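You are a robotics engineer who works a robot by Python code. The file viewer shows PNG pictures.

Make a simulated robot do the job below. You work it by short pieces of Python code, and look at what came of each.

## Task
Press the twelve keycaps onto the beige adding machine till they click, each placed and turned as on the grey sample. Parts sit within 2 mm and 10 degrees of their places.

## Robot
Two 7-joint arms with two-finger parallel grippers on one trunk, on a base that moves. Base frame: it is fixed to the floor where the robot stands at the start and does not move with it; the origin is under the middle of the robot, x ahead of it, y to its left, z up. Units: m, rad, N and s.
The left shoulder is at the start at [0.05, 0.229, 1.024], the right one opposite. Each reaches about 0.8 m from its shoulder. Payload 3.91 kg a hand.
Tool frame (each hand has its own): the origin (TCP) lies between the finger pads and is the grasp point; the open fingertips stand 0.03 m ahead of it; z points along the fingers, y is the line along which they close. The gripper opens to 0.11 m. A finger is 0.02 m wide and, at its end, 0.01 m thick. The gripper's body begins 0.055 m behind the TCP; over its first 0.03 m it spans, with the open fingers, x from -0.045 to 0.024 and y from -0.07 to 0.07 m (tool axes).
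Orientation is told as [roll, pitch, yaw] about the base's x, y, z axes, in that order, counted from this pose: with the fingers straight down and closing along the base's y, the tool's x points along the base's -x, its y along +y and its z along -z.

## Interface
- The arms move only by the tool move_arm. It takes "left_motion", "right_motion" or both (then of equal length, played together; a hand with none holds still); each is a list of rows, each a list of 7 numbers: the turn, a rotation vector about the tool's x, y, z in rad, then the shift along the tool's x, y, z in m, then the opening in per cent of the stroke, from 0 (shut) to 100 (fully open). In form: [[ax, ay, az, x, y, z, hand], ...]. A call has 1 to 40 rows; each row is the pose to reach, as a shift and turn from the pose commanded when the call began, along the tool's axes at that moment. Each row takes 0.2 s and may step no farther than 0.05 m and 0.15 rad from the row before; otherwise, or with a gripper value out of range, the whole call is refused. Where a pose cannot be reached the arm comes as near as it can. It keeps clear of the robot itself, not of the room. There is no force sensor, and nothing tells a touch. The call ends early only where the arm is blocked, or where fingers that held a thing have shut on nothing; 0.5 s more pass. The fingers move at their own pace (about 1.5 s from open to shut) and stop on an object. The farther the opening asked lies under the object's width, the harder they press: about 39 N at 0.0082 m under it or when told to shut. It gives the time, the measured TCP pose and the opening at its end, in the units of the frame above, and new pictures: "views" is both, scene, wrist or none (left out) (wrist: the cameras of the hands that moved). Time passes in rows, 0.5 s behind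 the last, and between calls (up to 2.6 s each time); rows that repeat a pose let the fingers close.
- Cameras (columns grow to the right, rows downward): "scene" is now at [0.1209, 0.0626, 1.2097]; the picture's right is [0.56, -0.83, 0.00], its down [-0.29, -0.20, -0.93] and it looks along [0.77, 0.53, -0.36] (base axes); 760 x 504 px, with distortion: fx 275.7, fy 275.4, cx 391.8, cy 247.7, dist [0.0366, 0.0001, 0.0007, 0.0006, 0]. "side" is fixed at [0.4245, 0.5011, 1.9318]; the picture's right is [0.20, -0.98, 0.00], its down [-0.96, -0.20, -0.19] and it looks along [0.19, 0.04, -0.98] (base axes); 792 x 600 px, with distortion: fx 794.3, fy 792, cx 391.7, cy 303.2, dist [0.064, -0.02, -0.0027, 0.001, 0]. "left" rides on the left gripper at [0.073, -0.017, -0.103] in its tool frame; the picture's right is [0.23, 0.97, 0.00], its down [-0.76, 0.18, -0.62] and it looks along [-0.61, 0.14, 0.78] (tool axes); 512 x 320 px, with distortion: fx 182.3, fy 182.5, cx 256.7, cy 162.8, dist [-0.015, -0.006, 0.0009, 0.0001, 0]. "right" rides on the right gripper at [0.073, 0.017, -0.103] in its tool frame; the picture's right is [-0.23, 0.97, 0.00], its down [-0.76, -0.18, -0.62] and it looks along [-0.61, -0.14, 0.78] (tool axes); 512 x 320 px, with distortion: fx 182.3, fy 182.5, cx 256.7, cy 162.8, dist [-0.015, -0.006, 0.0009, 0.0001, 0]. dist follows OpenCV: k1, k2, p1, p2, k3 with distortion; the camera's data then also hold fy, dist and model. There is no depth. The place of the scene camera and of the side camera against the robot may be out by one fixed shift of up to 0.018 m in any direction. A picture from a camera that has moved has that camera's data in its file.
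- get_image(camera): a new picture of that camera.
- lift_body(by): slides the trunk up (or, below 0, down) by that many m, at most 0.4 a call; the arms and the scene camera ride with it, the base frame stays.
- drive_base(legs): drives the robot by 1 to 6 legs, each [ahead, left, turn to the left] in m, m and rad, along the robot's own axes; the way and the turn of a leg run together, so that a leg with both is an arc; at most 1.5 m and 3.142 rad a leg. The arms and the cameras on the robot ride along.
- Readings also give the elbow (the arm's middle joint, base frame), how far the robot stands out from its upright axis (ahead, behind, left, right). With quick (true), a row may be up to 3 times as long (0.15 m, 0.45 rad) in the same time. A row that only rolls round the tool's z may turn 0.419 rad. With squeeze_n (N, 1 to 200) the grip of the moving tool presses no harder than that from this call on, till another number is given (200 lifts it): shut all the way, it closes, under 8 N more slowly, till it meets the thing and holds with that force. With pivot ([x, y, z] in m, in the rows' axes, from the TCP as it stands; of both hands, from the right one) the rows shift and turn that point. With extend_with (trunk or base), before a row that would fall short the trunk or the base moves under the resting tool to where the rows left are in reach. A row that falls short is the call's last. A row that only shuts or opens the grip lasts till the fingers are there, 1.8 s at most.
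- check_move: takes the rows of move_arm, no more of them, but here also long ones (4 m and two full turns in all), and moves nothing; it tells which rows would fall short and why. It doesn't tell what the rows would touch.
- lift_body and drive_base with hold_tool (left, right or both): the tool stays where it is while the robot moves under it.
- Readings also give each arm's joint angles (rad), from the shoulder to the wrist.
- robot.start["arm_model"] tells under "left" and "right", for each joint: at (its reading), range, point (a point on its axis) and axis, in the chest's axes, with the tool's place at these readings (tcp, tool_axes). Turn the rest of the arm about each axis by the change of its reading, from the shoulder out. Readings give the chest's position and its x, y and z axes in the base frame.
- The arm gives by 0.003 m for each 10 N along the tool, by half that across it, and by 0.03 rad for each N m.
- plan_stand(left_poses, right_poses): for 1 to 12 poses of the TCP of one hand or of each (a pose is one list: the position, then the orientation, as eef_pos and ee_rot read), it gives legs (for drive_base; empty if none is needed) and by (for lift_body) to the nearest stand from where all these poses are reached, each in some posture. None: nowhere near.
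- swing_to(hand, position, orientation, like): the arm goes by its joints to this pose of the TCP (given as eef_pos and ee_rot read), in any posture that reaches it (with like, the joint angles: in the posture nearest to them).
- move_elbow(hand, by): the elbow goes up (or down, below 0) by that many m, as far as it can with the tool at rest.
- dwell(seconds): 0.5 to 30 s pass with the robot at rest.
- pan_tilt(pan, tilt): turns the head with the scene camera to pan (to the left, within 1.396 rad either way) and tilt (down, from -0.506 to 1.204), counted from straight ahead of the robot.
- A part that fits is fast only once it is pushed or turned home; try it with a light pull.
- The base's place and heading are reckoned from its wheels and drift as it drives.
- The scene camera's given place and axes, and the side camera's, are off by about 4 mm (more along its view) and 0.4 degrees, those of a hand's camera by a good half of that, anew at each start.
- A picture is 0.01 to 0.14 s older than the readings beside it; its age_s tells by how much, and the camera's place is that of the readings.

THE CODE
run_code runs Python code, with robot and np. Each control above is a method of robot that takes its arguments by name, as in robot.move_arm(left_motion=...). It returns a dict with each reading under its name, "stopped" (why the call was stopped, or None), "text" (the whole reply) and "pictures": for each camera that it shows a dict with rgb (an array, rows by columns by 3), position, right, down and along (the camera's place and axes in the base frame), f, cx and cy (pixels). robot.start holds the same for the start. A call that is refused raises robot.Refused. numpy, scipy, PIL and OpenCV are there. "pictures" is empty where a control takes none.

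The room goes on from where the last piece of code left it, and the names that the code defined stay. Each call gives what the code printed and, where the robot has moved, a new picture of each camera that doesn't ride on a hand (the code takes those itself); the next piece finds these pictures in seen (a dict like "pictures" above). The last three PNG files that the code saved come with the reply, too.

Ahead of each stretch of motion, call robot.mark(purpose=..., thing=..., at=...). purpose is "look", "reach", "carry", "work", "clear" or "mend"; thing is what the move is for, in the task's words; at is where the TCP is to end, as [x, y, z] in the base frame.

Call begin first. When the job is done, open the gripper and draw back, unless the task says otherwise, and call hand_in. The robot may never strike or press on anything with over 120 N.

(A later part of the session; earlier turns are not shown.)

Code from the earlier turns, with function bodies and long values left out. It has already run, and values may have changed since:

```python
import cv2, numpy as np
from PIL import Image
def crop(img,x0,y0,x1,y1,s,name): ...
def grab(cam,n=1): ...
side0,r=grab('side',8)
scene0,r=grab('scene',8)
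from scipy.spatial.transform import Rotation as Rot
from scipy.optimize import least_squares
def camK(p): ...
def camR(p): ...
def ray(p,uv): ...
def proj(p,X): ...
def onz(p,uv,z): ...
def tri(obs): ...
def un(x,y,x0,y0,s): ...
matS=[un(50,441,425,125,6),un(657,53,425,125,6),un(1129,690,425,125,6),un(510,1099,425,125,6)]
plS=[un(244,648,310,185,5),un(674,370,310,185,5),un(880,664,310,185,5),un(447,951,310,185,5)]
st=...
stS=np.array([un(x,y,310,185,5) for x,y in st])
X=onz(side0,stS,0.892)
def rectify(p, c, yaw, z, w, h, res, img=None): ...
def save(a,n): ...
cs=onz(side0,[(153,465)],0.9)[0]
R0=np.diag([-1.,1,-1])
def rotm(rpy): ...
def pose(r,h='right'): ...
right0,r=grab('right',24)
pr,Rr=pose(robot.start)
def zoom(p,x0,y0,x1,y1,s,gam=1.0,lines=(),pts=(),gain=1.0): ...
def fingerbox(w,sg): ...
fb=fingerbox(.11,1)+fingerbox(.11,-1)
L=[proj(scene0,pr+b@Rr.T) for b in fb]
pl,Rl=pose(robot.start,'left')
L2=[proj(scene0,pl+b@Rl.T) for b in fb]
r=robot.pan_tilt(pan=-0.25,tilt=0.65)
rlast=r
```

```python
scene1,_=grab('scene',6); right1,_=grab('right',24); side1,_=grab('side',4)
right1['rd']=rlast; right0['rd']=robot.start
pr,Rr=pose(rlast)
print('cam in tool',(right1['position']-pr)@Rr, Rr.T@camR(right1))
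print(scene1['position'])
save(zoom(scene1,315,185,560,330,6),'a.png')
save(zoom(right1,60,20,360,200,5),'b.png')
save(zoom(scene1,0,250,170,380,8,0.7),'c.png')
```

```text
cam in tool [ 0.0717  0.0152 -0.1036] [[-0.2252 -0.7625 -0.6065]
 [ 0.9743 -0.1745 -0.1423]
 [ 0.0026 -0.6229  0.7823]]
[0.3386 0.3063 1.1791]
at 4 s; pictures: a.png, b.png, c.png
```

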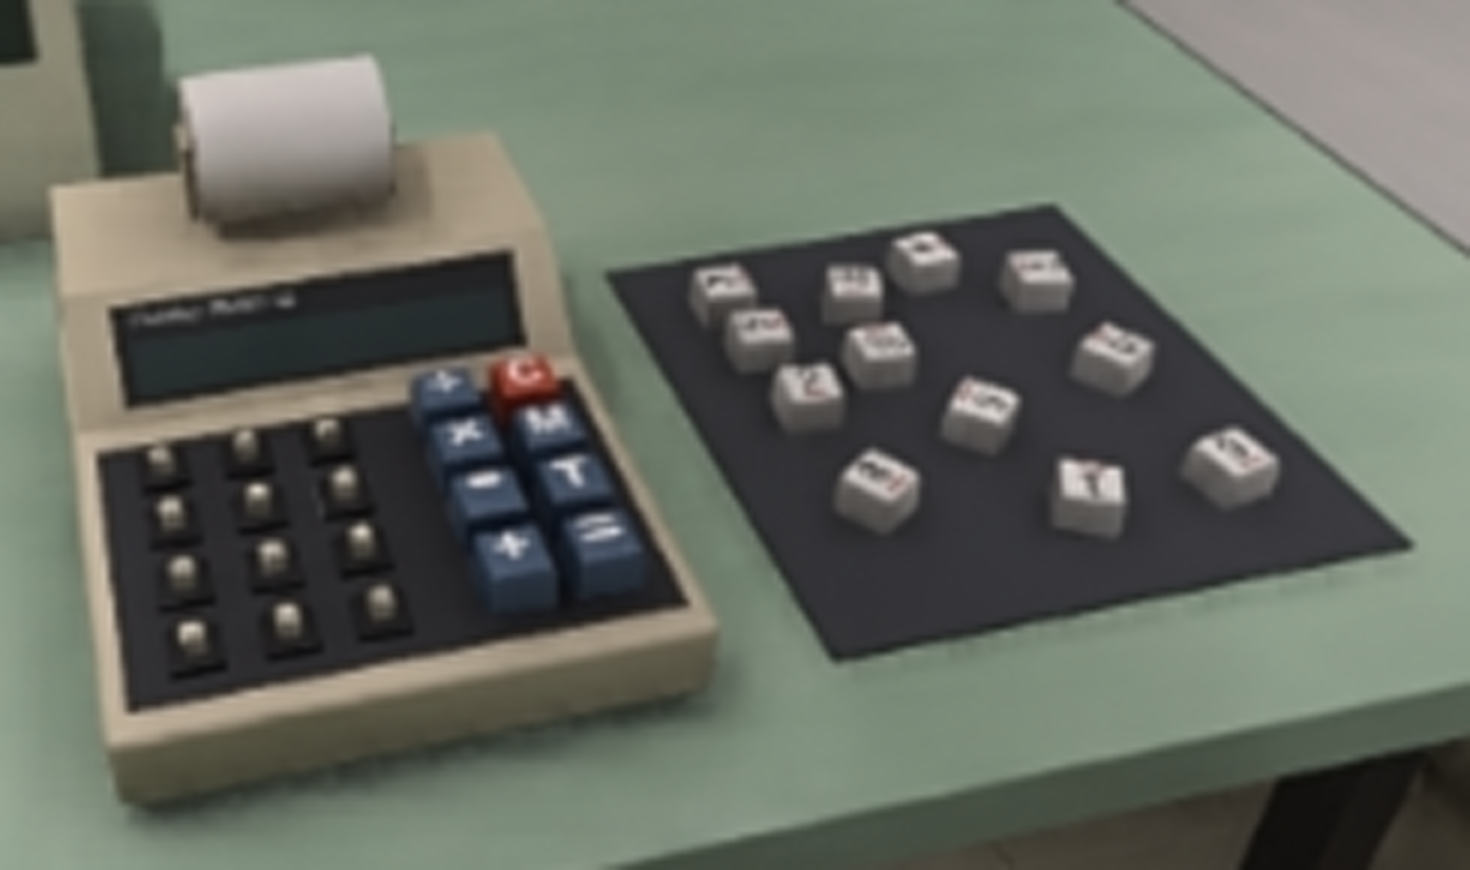

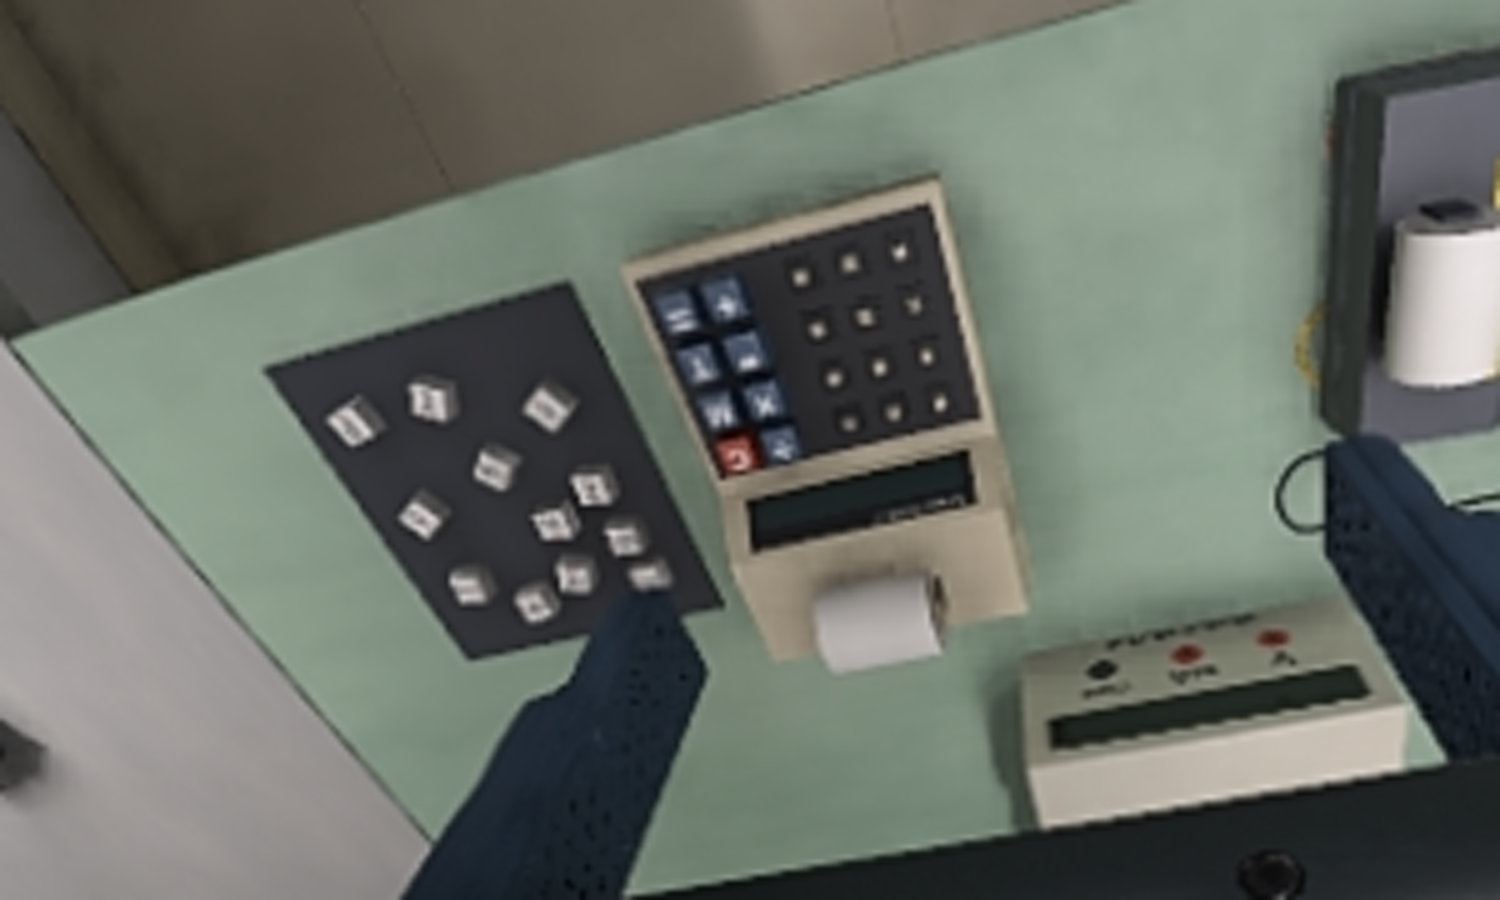

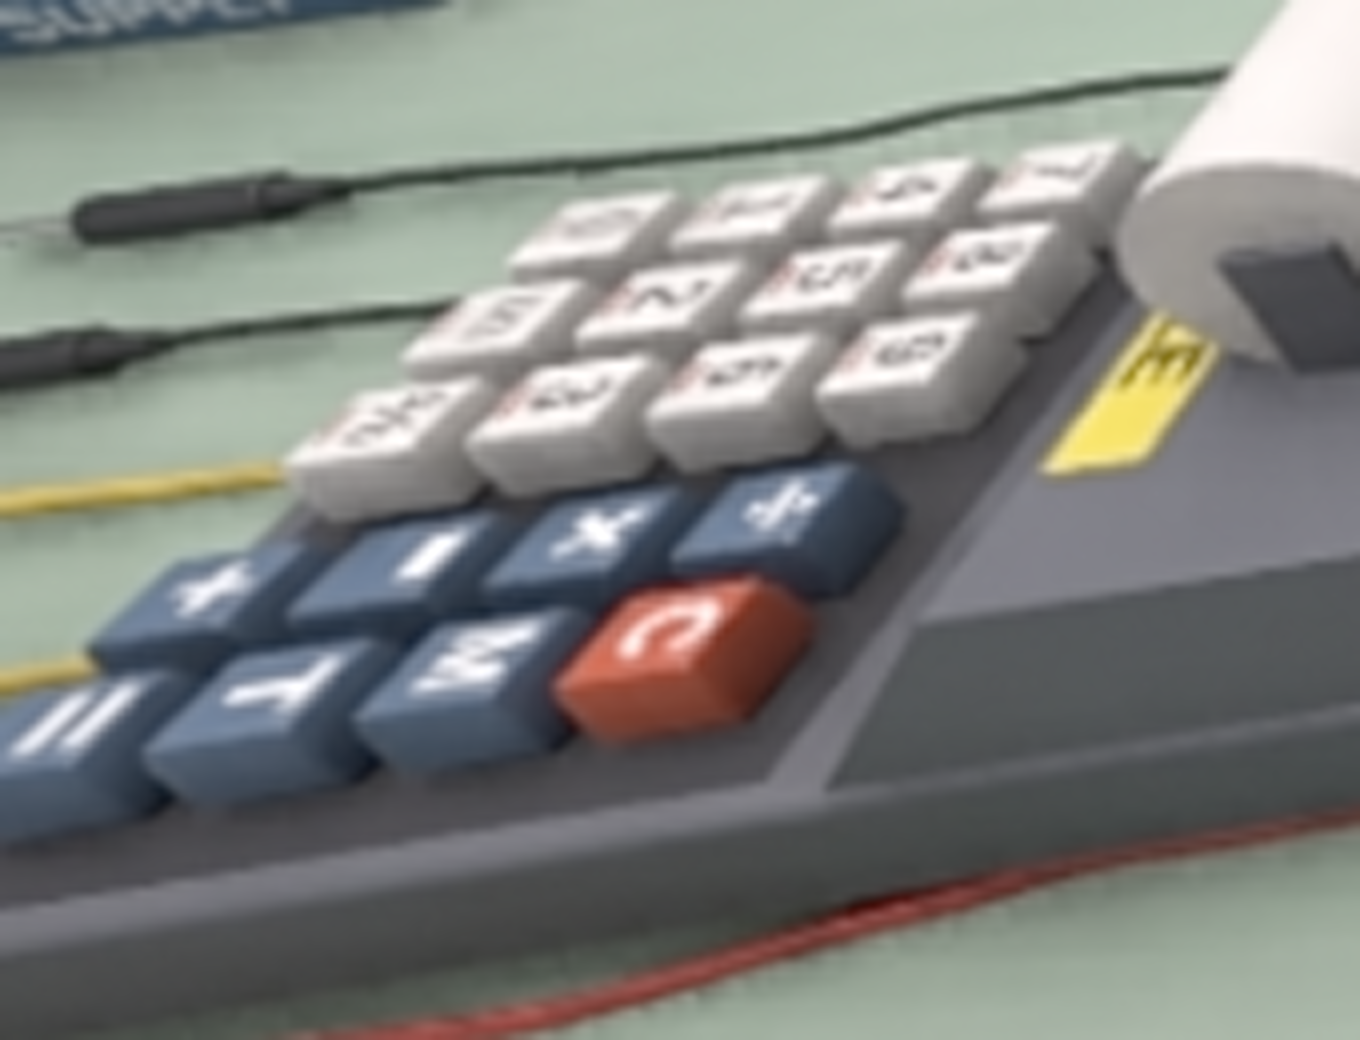

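```python
import os; print(os.cpu_count())
# machine frame: origin keypad centre on plate top, X right, Y back, Z up
obs={}
obs['side0']=dict(pl=plS,mat=matS,st=list(stS))
z=lambda x,y:un(x,y,315,185,6)
obs['scene1']=dict(pl=[z(96,455),None,z(691,604),z(127,712)],mat=[z(606,273),z(1056,204),z(1415,546),z(835,662)],
   st=[z(*a) for a in [(160,457),(244,441),(326,427),(170,510),(257,494),(343,478),(180,569),(271,551),(360,535),(190,633),(287,614),(380,594)]])
z=lambda x,y:un(x,y,60,20,5)
obs['right1']=dict(pl=[z(980,419),z(722,481),z(635,280),z(930,203)],mat=[z(725,606),z(470,660),z(263,370),z(569,281)],
   st=[z(*a) for a in [(939,404),(894,413),(849,424),(927,357),(880,368),(834,379),(914,306),(865,317),(817,330),(899,252),(850,263),(801,276)]])
cams={'side0':side0,'scene1':scene1,'right1':right1}
def Rz(a): return Rot.from_euler('z',a).as_matrix()
def mkcam(p,pos,R):
    q=dict(p); q['position']=np.asarray(pos,float); q['right'],q['down'],q['along']=R[:,0],R[:,1],R[:,2]; return q
def grid(pitch,zz): return np.array([[(c-1)*pitch,(1.5-r_)*pitch,zz] for r_ in range(4) for c in range(3)])
def geo(g):
    xl,xr,yf,yb,pitch,zs,mx,my,mw,mh,ma,mz=g
    pl=np.array([[xl,yb,0],[xr,yb,0],[xr,yf,0],[xl,yf,0]])
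    mat=np.array([[-mw,mh,0],[mw,mh,0],[mw,-mh,0],[-mw,-mh,0]])/2@Rz(ma).T+[mx,my,mz]
    return dict(pl=pl,mat=mat,st=grid(pitch,zs))
g0=[-.017,.123,-.049,.049,.023,.01,.228,.04,.174,.19,0,-.026]
def res(x):
    G=geo(x[:12]); o=x[12:15]; Rm=Rz(x[15]); out=[]
    for i,k in enumerate(cams):
        d=x[16+6*i:22+6*i]; p=cams[k]
        q=mkcam(p,p['position']+d[:3],Rot.from_rotvec(d[3:]).as_matrix()@camR(p))
        for n in G:
            uv=proj(q,G[n]@Rm.T+o)
            for a,b in zip(uv,obs[k][n]):
                if b is not None: out+=list((a-b)/.3)
        out+=list(d[:3]/(0.002 if k=='right1' else 0.012))+list(d[3:]/(0.004 if k=='right1' else 0.007))
    out+=list((x[16:19]-x[22:25])/0.006)
    return np.array(out)
s=least_squares(res,np.r_[g0,.595,.52,.872,-np.pi/4,np.zeros(18)],x_scale=1e-3)
print(s.x[:12],s.x[12:16],s.x[16:].reshape(3,6),np.sqrt(np.mean(s.fun**2)))
print(np.sqrt(np.diag(np.linalg.inv(s.jac.T@s.jac)))[:16])
ba0=s.x.copy()
```

```text
2
[-0.0404  0.0992 -0.049   0.0492  0.023   0.0078  0.2272  0.0409  0.1747  0.1892  0.0003 -0.0265] [ 0.5829  0.5257  0.8721 -0.7758] [[-0.0068  0.0065 -0.0076 -0.0017  0.0051  0.006 ]
 [-0.001   0.0089 -0.0103  0.0046  0.006  -0.0022]
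 [ 0.0002 -0.0004  0.0005  0.0006  0.0003 -0.0015]] 0.5507122973133054
[0.0004 0.0008 0.0005 0.0005 0.0002 0.0005 0.0019 0.0007 0.0014 0.0015 0.002  0.0011 0.0026 0.0025 0.0043 0.0035]
at 4 s; pictures: none, as the robot has not moved
```

```python
def H(R,t):
    T=np.eye(4);T[:3,:3]=R;T[:3,3]=t;return T
inv=np.linalg.inv
def tf(T,X): return np.asarray(X)@T[:3,:3].T+T[:3,3]
def dH(v): return H(Rot.from_rotvec(v[3:6]).as_matrix(),v[:3])
def vH(T): return np.r_[T[:3,3],Rot.from_matrix(T[:3,:3]).as_rotvec()]
def camT(p): return H(camR(p),p['position'])
def withT(p,T): return mkcam(p,T[:3,3],T[:3,:3])
TNM=H(Rz(ba0[15]),ba0[12:15])
camM={}
for i,k in enumerate(cams):
    d=ba0[16+6*i:22+6*i];p=cams[k]
    camM[k]=withT(p,inv(TNM)@H(Rot.from_rotvec(d[3:]).as_matrix()@camR(p),p['position']+d[:3]))
rough={'3':(212,189,90),'5':(222,322,86),'2':(238,482,-5),'8':(241,708,35),'00':(421,246,-26),'%':(393,413,178),'9':(470,591,-130),'1':(525,797,152),'4':(580,181,94),'7':(740,282,-98),'0':(741,513,-150),'6':(763,788,6)}
caps={}
for k,(a,b,th) in rough.items():
    up=np.array([1,1])/2**.5;rt=np.array([1,-1])/2**.5
    xy=np.array([0.785,0.388])+(a-500)*2e-4*rt+(500-b)*2e-4*up
    uv=proj(side0,np.r_[xy,0.868]); X=onz(camM['side0'],uv,-0.0265+0.012)[0]
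    caps[k]=np.r_[X[:2],np.radians(th)]; print(k,caps[k][:2],th)
names=['7','8','9','4','5','6','1','2','3','0','00','%']
slot={n:grid(.023,0)[i,:2] for i,n in enumerate(names)}
# commanded pose, tracked
Tc=H(rotm([0,0,0.794]),[0.5086,0.5424,1.2141])
log=[(Tc.copy(),rlast)]
def toolM(x,y,ztip,psi):   # psi=0: camera toward the machine's front, fingers close left-right
    return H(Rz(psi+np.pi/2)@R0,[x,y,ztip+0.03])
def row(T,w,T0=None):
    D=inv(Tc if T0 is None else T0)@T
    return [float(v) for v in np.r_[Rot.from_matrix(D[:3,:3]).as_rotvec(),D[:3,3],np.clip(w/0.11*100,0,100)]]
for nm,x,y,ps in [('6',*caps['6'][:2],6),('8',*caps['8'][:2],35),('4',*caps['4'][:2],4),('7',*caps['7'][:2],-98),('0',*caps['0'][:2],-150),('k7',-.023,.0345,-170),('k0',-.023,-.0345,0)]:
    c=robot.check_move(right_motion=[row(TNM@toolM(x,y,-0.018,np.radians(ps)),.03)])
    print(nm,c['text'])
ims=[]
for k in names:
    ims.append(rectify(camM['side0'],caps[k][:2],np.pi/2+caps[k][2],-0.0145,.03,.03,0.0001))
save(np.vstack([np.hstack(ims[i:i+4]) for i in (0,4,8)]),'a.png')
```

```text
3 [0.1705 0.1026] 90
5 [0.1724 0.076 ] 86
2 [0.1755 0.044 ] -5
8 [ 0.176  -0.0012] 35
00 [0.2123 0.0911] -26
% [0.2066 0.0577] 178
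9 [0.2219 0.022 ] -130
1 [ 0.2328 -0.0192] 152
4 [0.2441 0.1039] 94
7 [0.2761 0.0836] -98
0 [0.2762 0.0374] -150
6 [ 0.2805 -0.0176] 6
6 every row is in reach
8 every row is in reach
4 every row is in reach
7 every row is in reach
0 every row is in reach
k7 every row is in reach
k0 every row is in reach
at 4 s; pictures: scene, side, a.png
```

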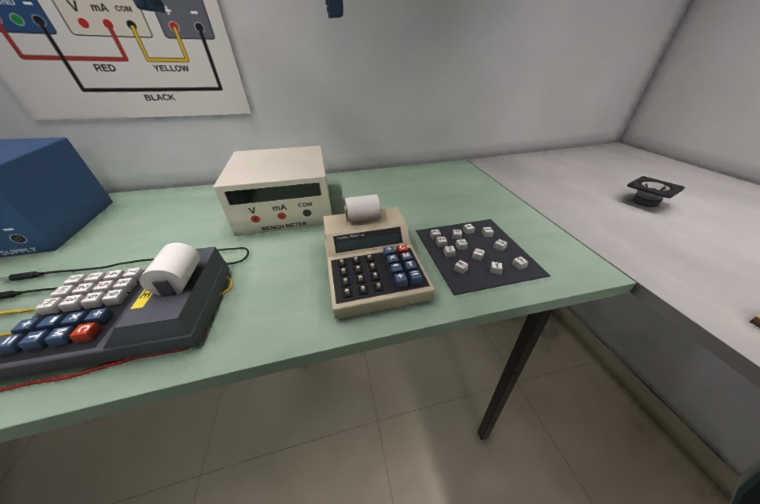

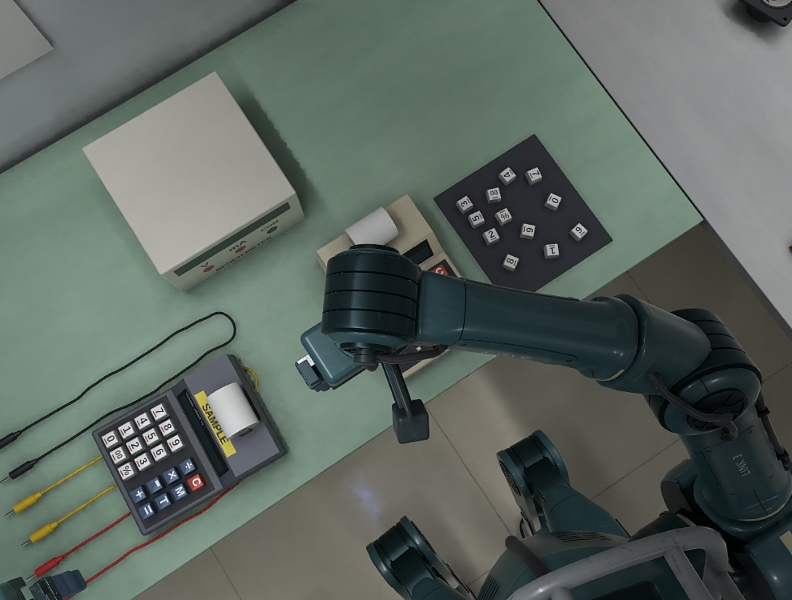

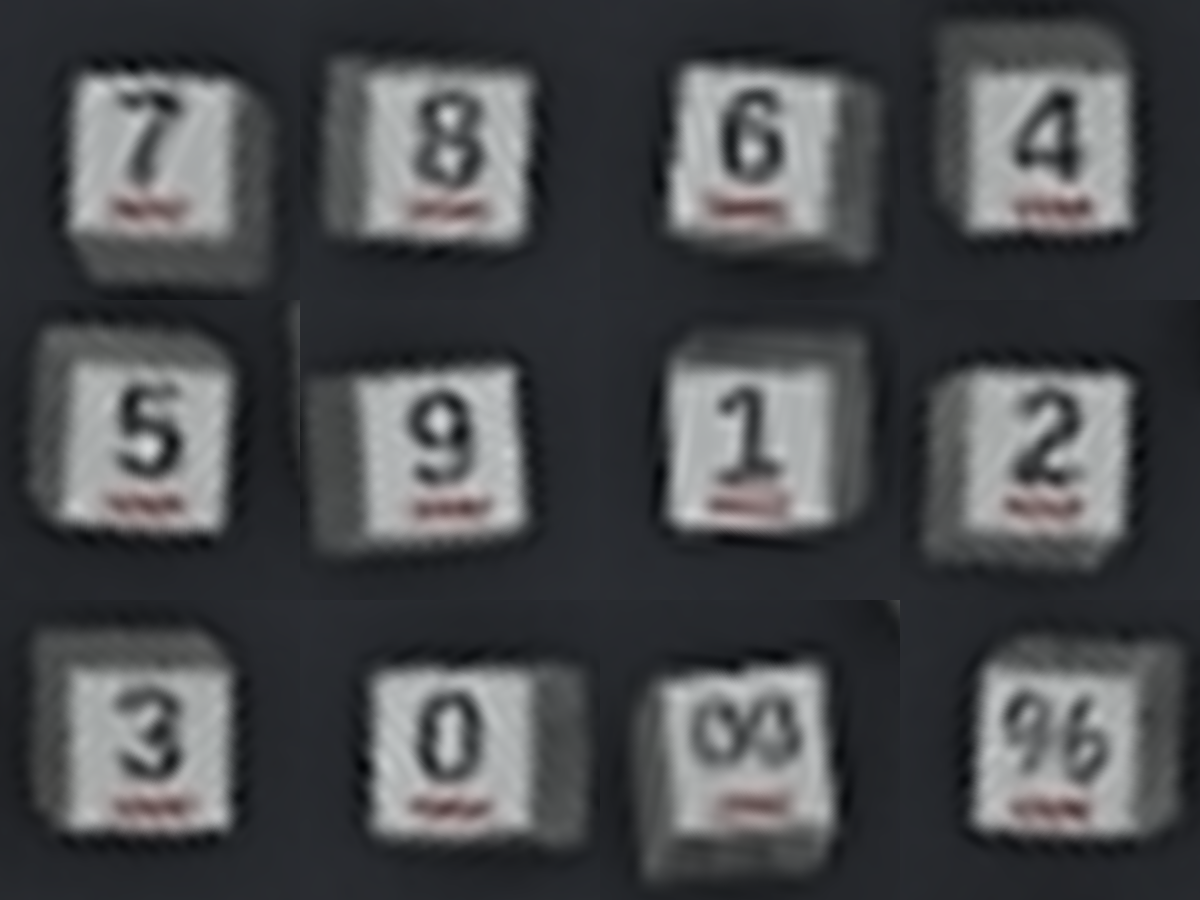

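```python
caps['6'],caps['9']=caps['9'],caps['6']
caps['9'][2]=np.radians(8)
wc=0.11
def send(poses,ws,**kw):
    global Tc,wc,rlast
    rows=[row(T,w) for T,w in zip(poses,ws)]
    r=robot.move_arm(right_motion=rows,**kw)
    Tc=poses[-1].copy(); wc=ws[-1]; rlast=r; log.append((Tc.copy(),r))
    p,R=pose(r); e=np.r_[p-Tc[:3,3],Rot.from_matrix(R@Tc[:3,:3].T).as_rotvec()]
    print('rows',len(rows),'t',r['clock'],'stopped',r['stopped'],'err',np.round(e*1e3,1),'w',r['right_gripper_width'],'q',r['right_joint angles'])
    if r['stopped']: print(r['text'])
    return r
def ease(t): return t*t*(3-2*t)
def interp(A,B,s):
    rv=Rot.from_matrix(B[:3,:3]@A[:3,:3].T).as_rotvec()
    return H(Rot.from_rotvec(rv*s).as_matrix()@A[:3,:3],A[:3,3]+(B[:3,3]-A[:3,3])*s)
def line(A,B,n): return [interp(A,B,ease((i+1)/n)) for i in range(n)]
views=[]
def look(tag,n=16):
    p,_=grab('right',n); p['Tc']=Tc.copy(); p['rd']=rlast; p['tag']=tag; p['w']=rlast['right_gripper_width']; views.append(p); return p
right1.update(Tc=Tc.copy(),tag='high',w=.11); views.append(right1)
c=caps['9']; B=TNM@toolM(c[0],c[1],0.008,c[2])
robot.mark(purpose="reach",thing="keycap 9",at=[float(v) for v in (TNM@toolM(c[0],c[1],-0.020,c[2]))[:3,3]])
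n=16
r=send(line(Tc,B,n),[0.11+(0.028-0.11)*min(1,(i+1)/10) for i in range(n)])
print(r['text'])
v=look('pre9')
save(zoom(v,0,0,512,220,3),'a.png')
save(zoom(v,190,70,330,180,9,0.7),'b.png')
```

```text
rows 16 t 7.9 stopped None err [ 1.  -2.  -0.3  3.  -1.  -6.6] w 0.0277 q [2.201, 1.077, -2.126, 1.813, -1.29, 1.515, -2.627]
clock: 7.9
left_eef_pos: [0.1874, 0.8201, 1.1433]
left_ee_rot: [-0.001, -0.001, 0.794]
left_gripper_width: 0.1101
left_joint angles: [-0.216, 2.274, 0.51, 1.312, 2.215, -1.908, 0.119]
left_elbow: [-0.0168, 0.6318, 1.2242]
right_eef_pos: [0.7718, 0.3147, 0.9098]
right_ee_rot: [0.001, -0.003, 0.928]
right_gripper_width: 0.0277
right_joint angles: [2.201, 1.077, -2.126, 1.813, -1.29, 1.515, -2.627]
right_elbow: [0.7133, 0.0212, 1.1119]
right joints allow a turn about the tool's z of: [5.585, -0.349]
trunk travel left (down, up): [-0.244, 0.259]
robot x, y, heading: [0.2331, 0.2317, 0.792]
stands out: [0.485, 0.295, 0.529, 0.564]
chest position: [0.2304, 0.2333, 1.0231]
chest axes: [[0.7006, 0.7136, 0.0], [-0.7136, 0.7006, 0.0], [0.0, 0.0, 1.0]]
head pan, tilt: [-0.25, 0.648]
at 8 s; pictures: scene, side, a.png, b.png
```

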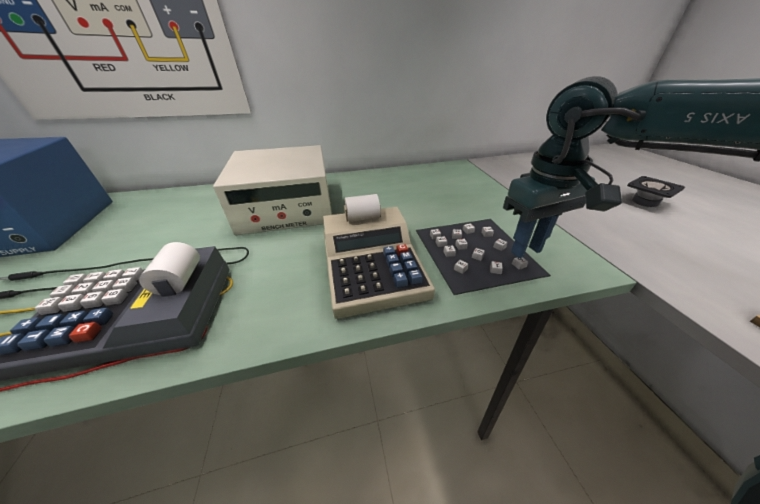

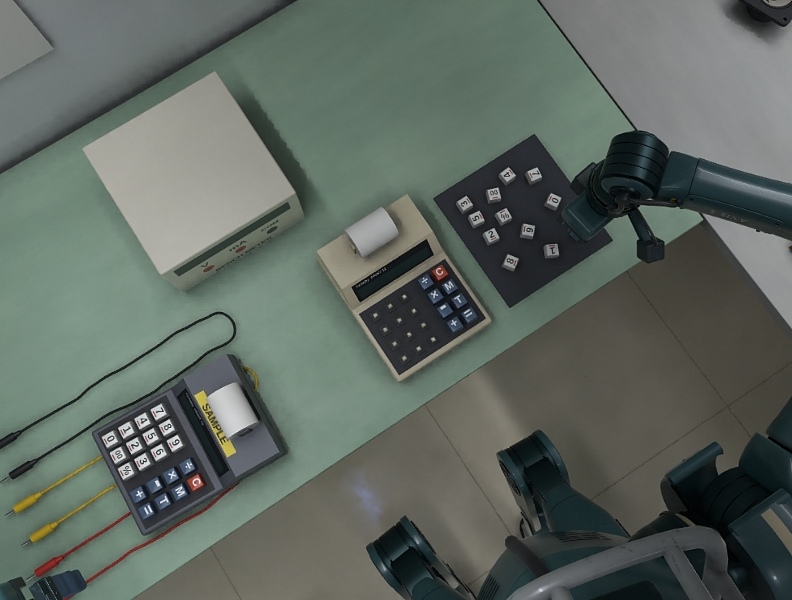

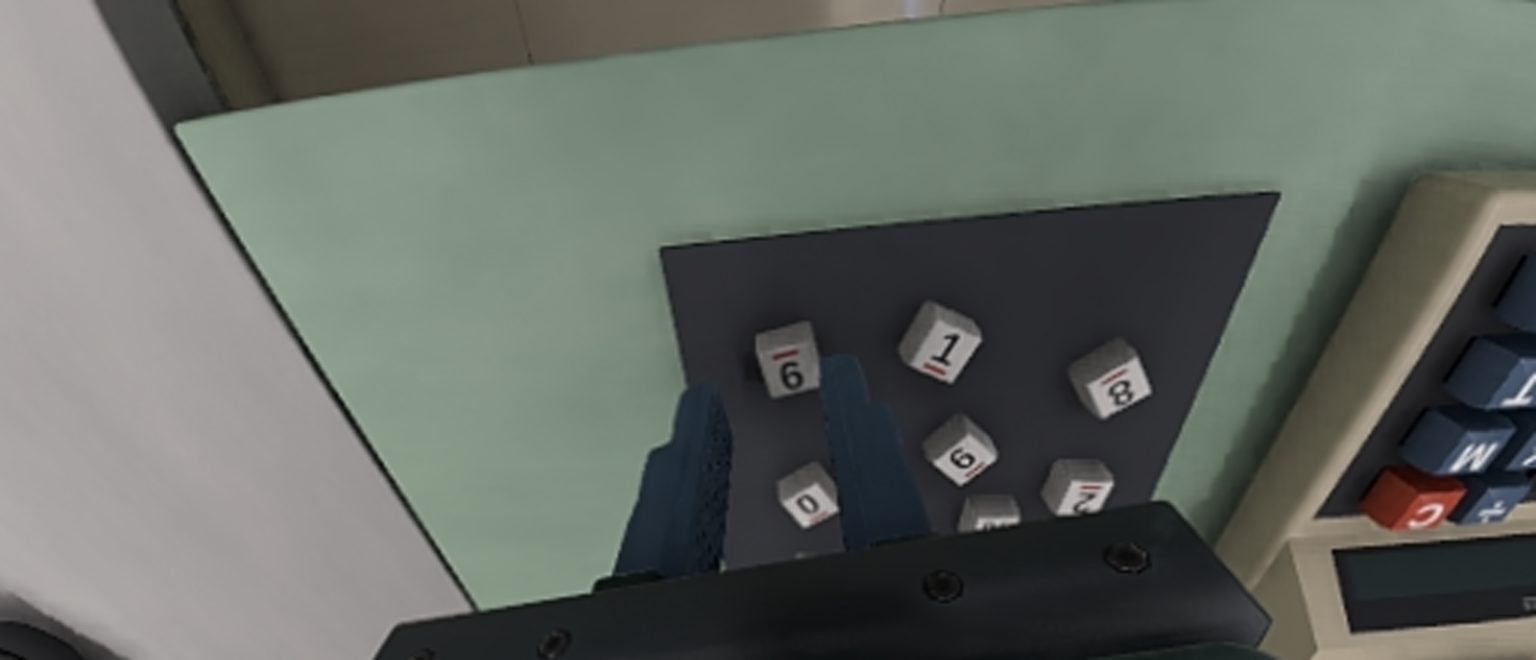

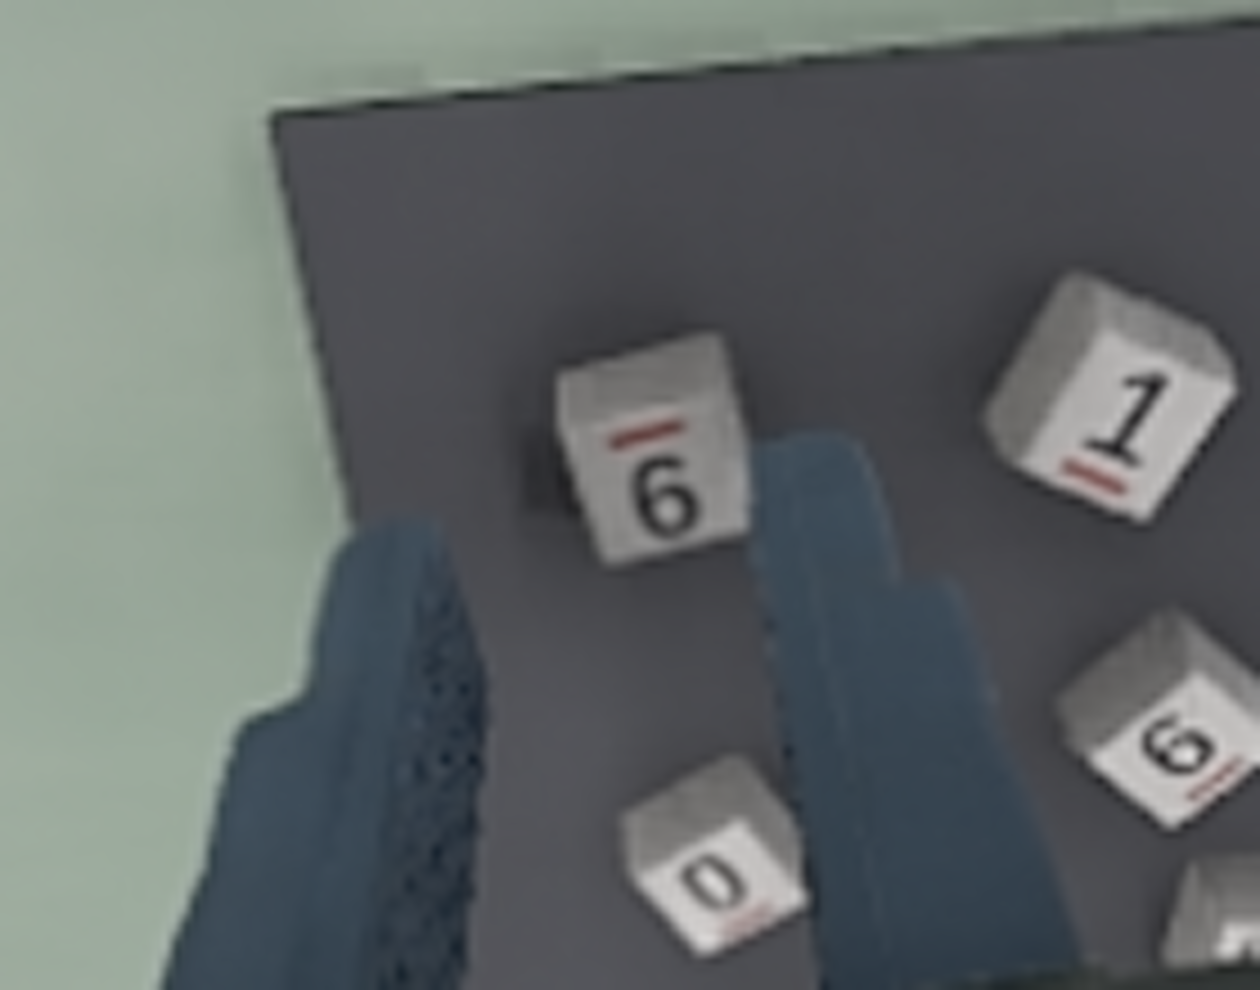

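```python
views.pop(); v=look('pre9',48)
save(np.vstack([np.hstack([zoom(v,294,95,334,133,15,1,gain=1.3),zoom(v,350,107,390,145,15,1,gain=1.3)]),np.hstack([zoom(v,300,132,340,170,15,1,gain=1.3),zoom(v,450,145,490,183,15,1,gain=1.3)])]),'a.png')
g=v['avg'].mean(2)
print(np.round(g[104:135,256:270]).astype(int))
print(np.round(g[66:82,300:330:2]).astype(int))
```

```text
[[ 36  36  35  35  35  35  35  35  35  35  37  39  39  40]
 [ 35  35  34  34  34  34  33  33  33  33  35  37  38  39]
 [ 34  34  33  34  34  34  33  32  31  31  31  33  35  37]
 [ 33  33  32  32  31  31  30  29  29  39  50  59  66  63]
 [ 33  32  30  30  29  33  43  55  65  70  72  75  75  76]
 [ 30  30  35  50  61  69  72  73  72  73  74  75  76  79]
 [ 60  72  75  76  77  78  79  78  76  75  76  78  80  79]
 [ 70  71  72  74  76  76  76  76  75  76  78  80  83  81]
 [ 77  78  79  80  81  81  79  77  77  78  79  80  84  83]
 [ 80  81  81  81  82  82  81  81  82  83  84  86  93  91]
 [ 81  81  84  84  84  83  80  80  81  91  99 100 102  98]
 [ 88  90  94  96  97 105 116 120 119 111 107 107 106  96]
 [ 93  98 111 120 124 122 117 110  94  87  97 101 101  95]
 [115 113 109 104  96  82  69  52  44  58  89 103 102  98]
 [104  92  69  55  46  47  55  72  88  97 104 102 100 101]
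 [104  86  52  67  89 104 116 115 111 108 106 104 102 103]
 [105 106 105 112 114 106  91  78  76  91 107 108 105 103]
 [107 107 107 110  95  50  25  29  26  51  95 108 104 103]
 [106 107 107 106  66  25  68 103  89  88 107 109 104 103]
 [105 105 106 100  55  39  97 104  87  87 100 107 103 102]
 [107 107 108 101  54  35  72  53  31  26  51  94 109 108]
 [107 107 108 104  61  20  43  74  88  50  21  67 108 109]
 [107 107 106 107  74  20  50 111 124  87  29  54 103 110]
 [ 99 108 105 107  92  40  37  92 112  77  29  62 108 111]
 [ 90 107 104 106 105  72  32  43  61  45  44  88 116 114]
 [ 82 103 101 102 109 103  76  52  51  66  90 102  96  83]
 [ 71 100 101 102 108 113 112 100  88  80  73  63  49  35]
 [ 56  94 102  97  88  79  71  62  49  36  31  32  33  33]
 [ 42  64  68  60  48  37  31  32  33  34  35  36  36  37]
 [ 39  39  37  35  34  34  35  36  36  36  37  37  37  38]
 [ 41  41  40  39  37  37  37  37  37  37  38  38  38  38]]
[[115 115 115 115 114 114 115 114 114 114 114 114 112 111 111]
 [113 113 113 113 113 112 113 112 112 112 111 111 110 109 109]
 [113 112 112 112 111 110 110 109 107 107 105 106 105 103 103]
 [110 109 108 108 108 107 106 108 108 106 104 103 103 102 101]
 [106 104 104 104 102 102 101 108 107 106 103 103 105 104 104]
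 [104 103 103 104 103 103 102 110 110 110 102  95  91  80  75]
 [104 104 104 107 107 100  93  90  83  69  66  60  52  36  25]
 [104  93  85  76  58  53  51  50  44  32  35  38  39  42  44]
 [ 46  45  45  43  34  35  37  39  41  44  44  44  45  45  45]
 [ 36  40  41  42  43  45  45  45  45  45  45  45  45  46  45]
 [ 46  46  46  45  45  45  45  45  45  45  45  45  45  46  45]
 [ 46  46  46  45  45  45  45  45  45  45  45  45  45  45  46]
 [ 46  46  45  45  45  45  45  46  46  45  45  45  45  46  46]
 [ 46  45  45  45  45  45  45  46  46  45  46  45  45  46  45]
 [ 45  45  45  45  45  45  46  46  46  45  46  46  45  46  46]
 [ 44  44  44  44  44  45  45  46  46  46  46  46  45  45  46]]
at 8 s; pictures: a.png
```

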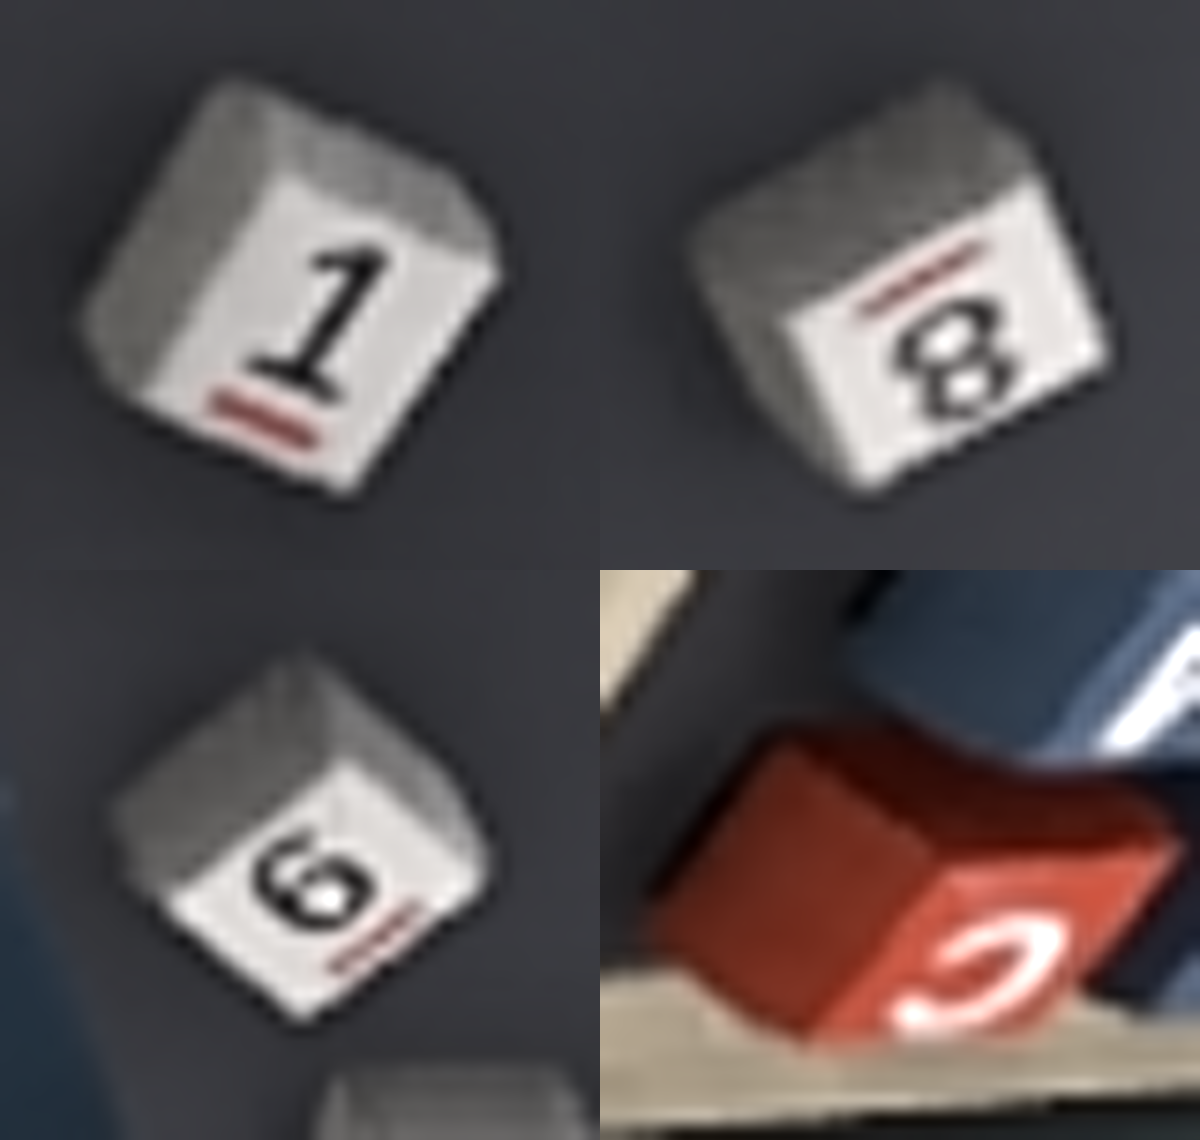

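```python
from scipy.ndimage import map_coordinates, gaussian_filter1d, spline_filter
from scipy.special import ndtr
def lum(p):
    if 'Y' not in p:
        p['Y']=(p['avg']@np.array([.299,.587,.114])).astype(float); p['Ys']=spline_filter(p['Y'],3)
    return p['Y']
def undist(p,uv):
    return cv2.undistortPoints(np.asarray(uv,float).reshape(-1,1,2),camK(p),np.asarray(p['dist'],float)).reshape(-1,2)*p['f']
def pin(p,T,X):   # ideal pixel coords, T = camera pose in X's frame
    c=(np.asarray(X)-T[:3,3])@T[:3,:3]; return c[...,:2]/c[...,2:]*p['f']
def edgepts(p,T,A,B,inside=None,pol=0,rng=2.5,step=1.5,mask=None,ming=4,trim=2.):
    # pol=+1: brighter on the side away from `inside`
    lum(p); q=withT(p,T); A=np.asarray(A,float);B=np.asarray(B,float)
    t=np.linspace(0,1,400); X=A+t[:,None]*(B-A)
    c=(X-T[:3,3])@T[:3,:3]; ok=(c[:,2]>0.02)&(np.hypot(c[:,0],c[:,1])<1.8*c[:,2])
    if ok.sum()<5: return np.zeros((0,2))
    X=X[ok]; uv=proj(q,X); s=np.r_[0,np.cumsum(np.linalg.norm(np.diff(uv,axis=0),axis=1))]
    ss=np.arange(trim,s[-1]-trim,step)
    if len(ss)==0: return np.zeros((0,2))
    f=lambda z:np.c_[np.interp(z,s,uv[:,0]),np.interp(z,s,uv[:,1])]
    U=f(ss); tg=f(ss+1)-f(ss-1); tg/=np.linalg.norm(tg,axis=1,keepdims=True); n=np.c_[-tg[:,1],tg[:,0]]
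    if inside is not None:
        m=len(X)//2; d=np.asarray(inside)-X[m]; e=(B-A)/np.linalg.norm(B-A); d=d-(d@e)*e; d=d/np.linalg.norm(d)*1e-3
        if (proj(q,X[m]+d)[0]-uv[m])@n[len(n)//2]>0: n=-n
    Hh,W=p['Y'].shape
    ok=(U[:,0]>4)&(U[:,0]<W-5)&(U[:,1]>4)&(U[:,1]<Hh-5)
    U,n,tg=U[ok],n[ok],tg[ok]
    if mask is not None and len(U):
        ok=~mask[np.round(U[:,1]).astype(int),np.round(U[:,0]).astype(int)]; U,n,tg=U[ok],n[ok],tg[ok]
    if len(U)==0: return np.zeros((0,2))
    o=np.arange(-rng-2,rng+2.01,.1); pr=0
    for k in(-.7,0,.7):
        Q=U[:,None]+o[None,:,None]*n[:,None]+k*tg[:,None]
        pr=pr+map_coordinates(p['Ys'],[Q[...,1],Q[...,0]],order=3,prefilter=False,mode='nearest')/3
    g=gaussian_filter1d(pr,5,axis=1,order=1)*10
    g=np.abs(g) if pol==0 else g*pol
    g=g[:,20:-20];oo=o[20:-20]; j=g.argmax(1); gm=g.max(1)
    ok=(gm>ming)&(j>0)&(j<len(oo)-1)
    return (U+oo[j][:,None]*n)[ok]
def edgeres(p,T,A,B,Pu,inside=None):
    Rm=T[:3,:3]; a=(np.asarray(A)-T[:3,3])@Rm; b=(np.asarray(B)-T[:3,3])@Rm
    l=np.cross(a,b); l/=np.hypot(l[0],l[1])
    if inside is not None and l@((np.asarray(inside)-T[:3,3])@Rm)>0: l=-l
    return Pu@l[:2]+l[2]*p['f']
XS=[inv(H(pose(q['rd'])[1],pose(q['rd'])[0]))@camT(q) for q in (right0,right1,v)]
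for x in XS: print(vH(x))
X0=H(Rot.from_matrix([x[:3,:3] for x in XS]).mean().as_matrix(),[0.073,0.017,-0.103])
def fedges(w,hw=.01):
    E=[]
    for sg in(-1,1):
        y=sg*w/2; ins=[0,y+sg*.004,.02]
        E.append(([hw,y,.03],[hw,y+sg*.006,.03],ins))
        if sg<0 or w>.08:
            E.append(([-hw,y,.03],[hw,y,.03],ins)); E.append(([-hw,y,.03],[-hw,y,-.01],ins))
        else: E.append(([hw,y,.03],[hw,y,-.02],ins))
    return E
X=X0.copy(); fv=[(right0,.1102),(right1,.1102),(v,.0277)]
for it,rng in enumerate((4,2,1.5)):
    M=[[edgepts(q,X,a,b,i,0,rng,1.,ming=2.5,trim=1.5) for a,b,i in fedges(w)] for q,w in fv]
    def res(x):
        T=H(Rot.from_rotvec(x[3:6]).as_matrix()@X0[:3,:3],X0[:3,3]+x[:3]);o=[]
        for (q,w),m in zip(fv,M):
            for (a,b,i),pts in zip(fedges(w,x[6]),m):
                if len(pts): o.append(edgeres(q,T,a,b,undist(q,pts),i)/.3)
        return np.concatenate(o+[x[:3]/.003,x[3:6]/.002,[(x[6]-.01)/.0005]])
    s=least_squares(res,np.r_[np.zeros(6),.01],x_scale=1e-3,loss='soft_l1'); x=s.x
    X=H(Rot.from_rotvec(x[3:6]).as_matrix()@X0[:3,:3],X0[:3,3]+x[:3])
    print(x*1e3,np.std(s.fun),[[len(a) for a in m] for m in M])
print(np.sqrt(np.diag(inv(s.jac.T@s.jac)))*1e3)
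Xf=X.copy()
ims=[]
for (q,w),m in zip(fv,M):
    L=[proj(withT(q,X),np.array([a,b])) for a,b,i in fedges(w,x[6])]
    ims.append(zoom(q,165,100,360,185,7,0.6,L,np.vstack(m)))
save(np.vstack(ims),'a.png')
```

```text
[ 0.0734  0.0177 -0.1015 -0.4802 -0.6044  1.724 ]
[ 0.0717  0.0152 -0.1036 -0.4762 -0.6035  1.7207]
[ 0.0725  0.0173 -0.1021 -0.4792 -0.5997  1.7232]
[ 1.3968  0.245  -2.4865  2.7988 -0.9774  1.8512  9.7375] 2.8090733187774046 [[4, 18, 30, 6, 20, 32], [4, 19, 32, 6, 21, 32], [0, 16, 29, 4, 31]]
[ 1.364   0.2063 -2.5289  2.2934 -0.5094  2.242   9.6874] 1.2161838974158392 [[4, 18, 30, 6, 20, 32], [4, 18, 31, 6, 20, 32], [0, 16, 29, 5, 31]]
[ 1.3553  0.2064 -2.5497  2.3748 -0.4115  2.159   9.6834] 1.1430153753034245 [[4, 16, 30, 6, 20, 32], [4, 18, 31, 6, 20, 32], [0, 16, 29, 5, 31]]
[0.227  0.1559 0.1611 0.8446 1.8408 0.7578 0.0463]
at 8 s; pictures: a.png
```

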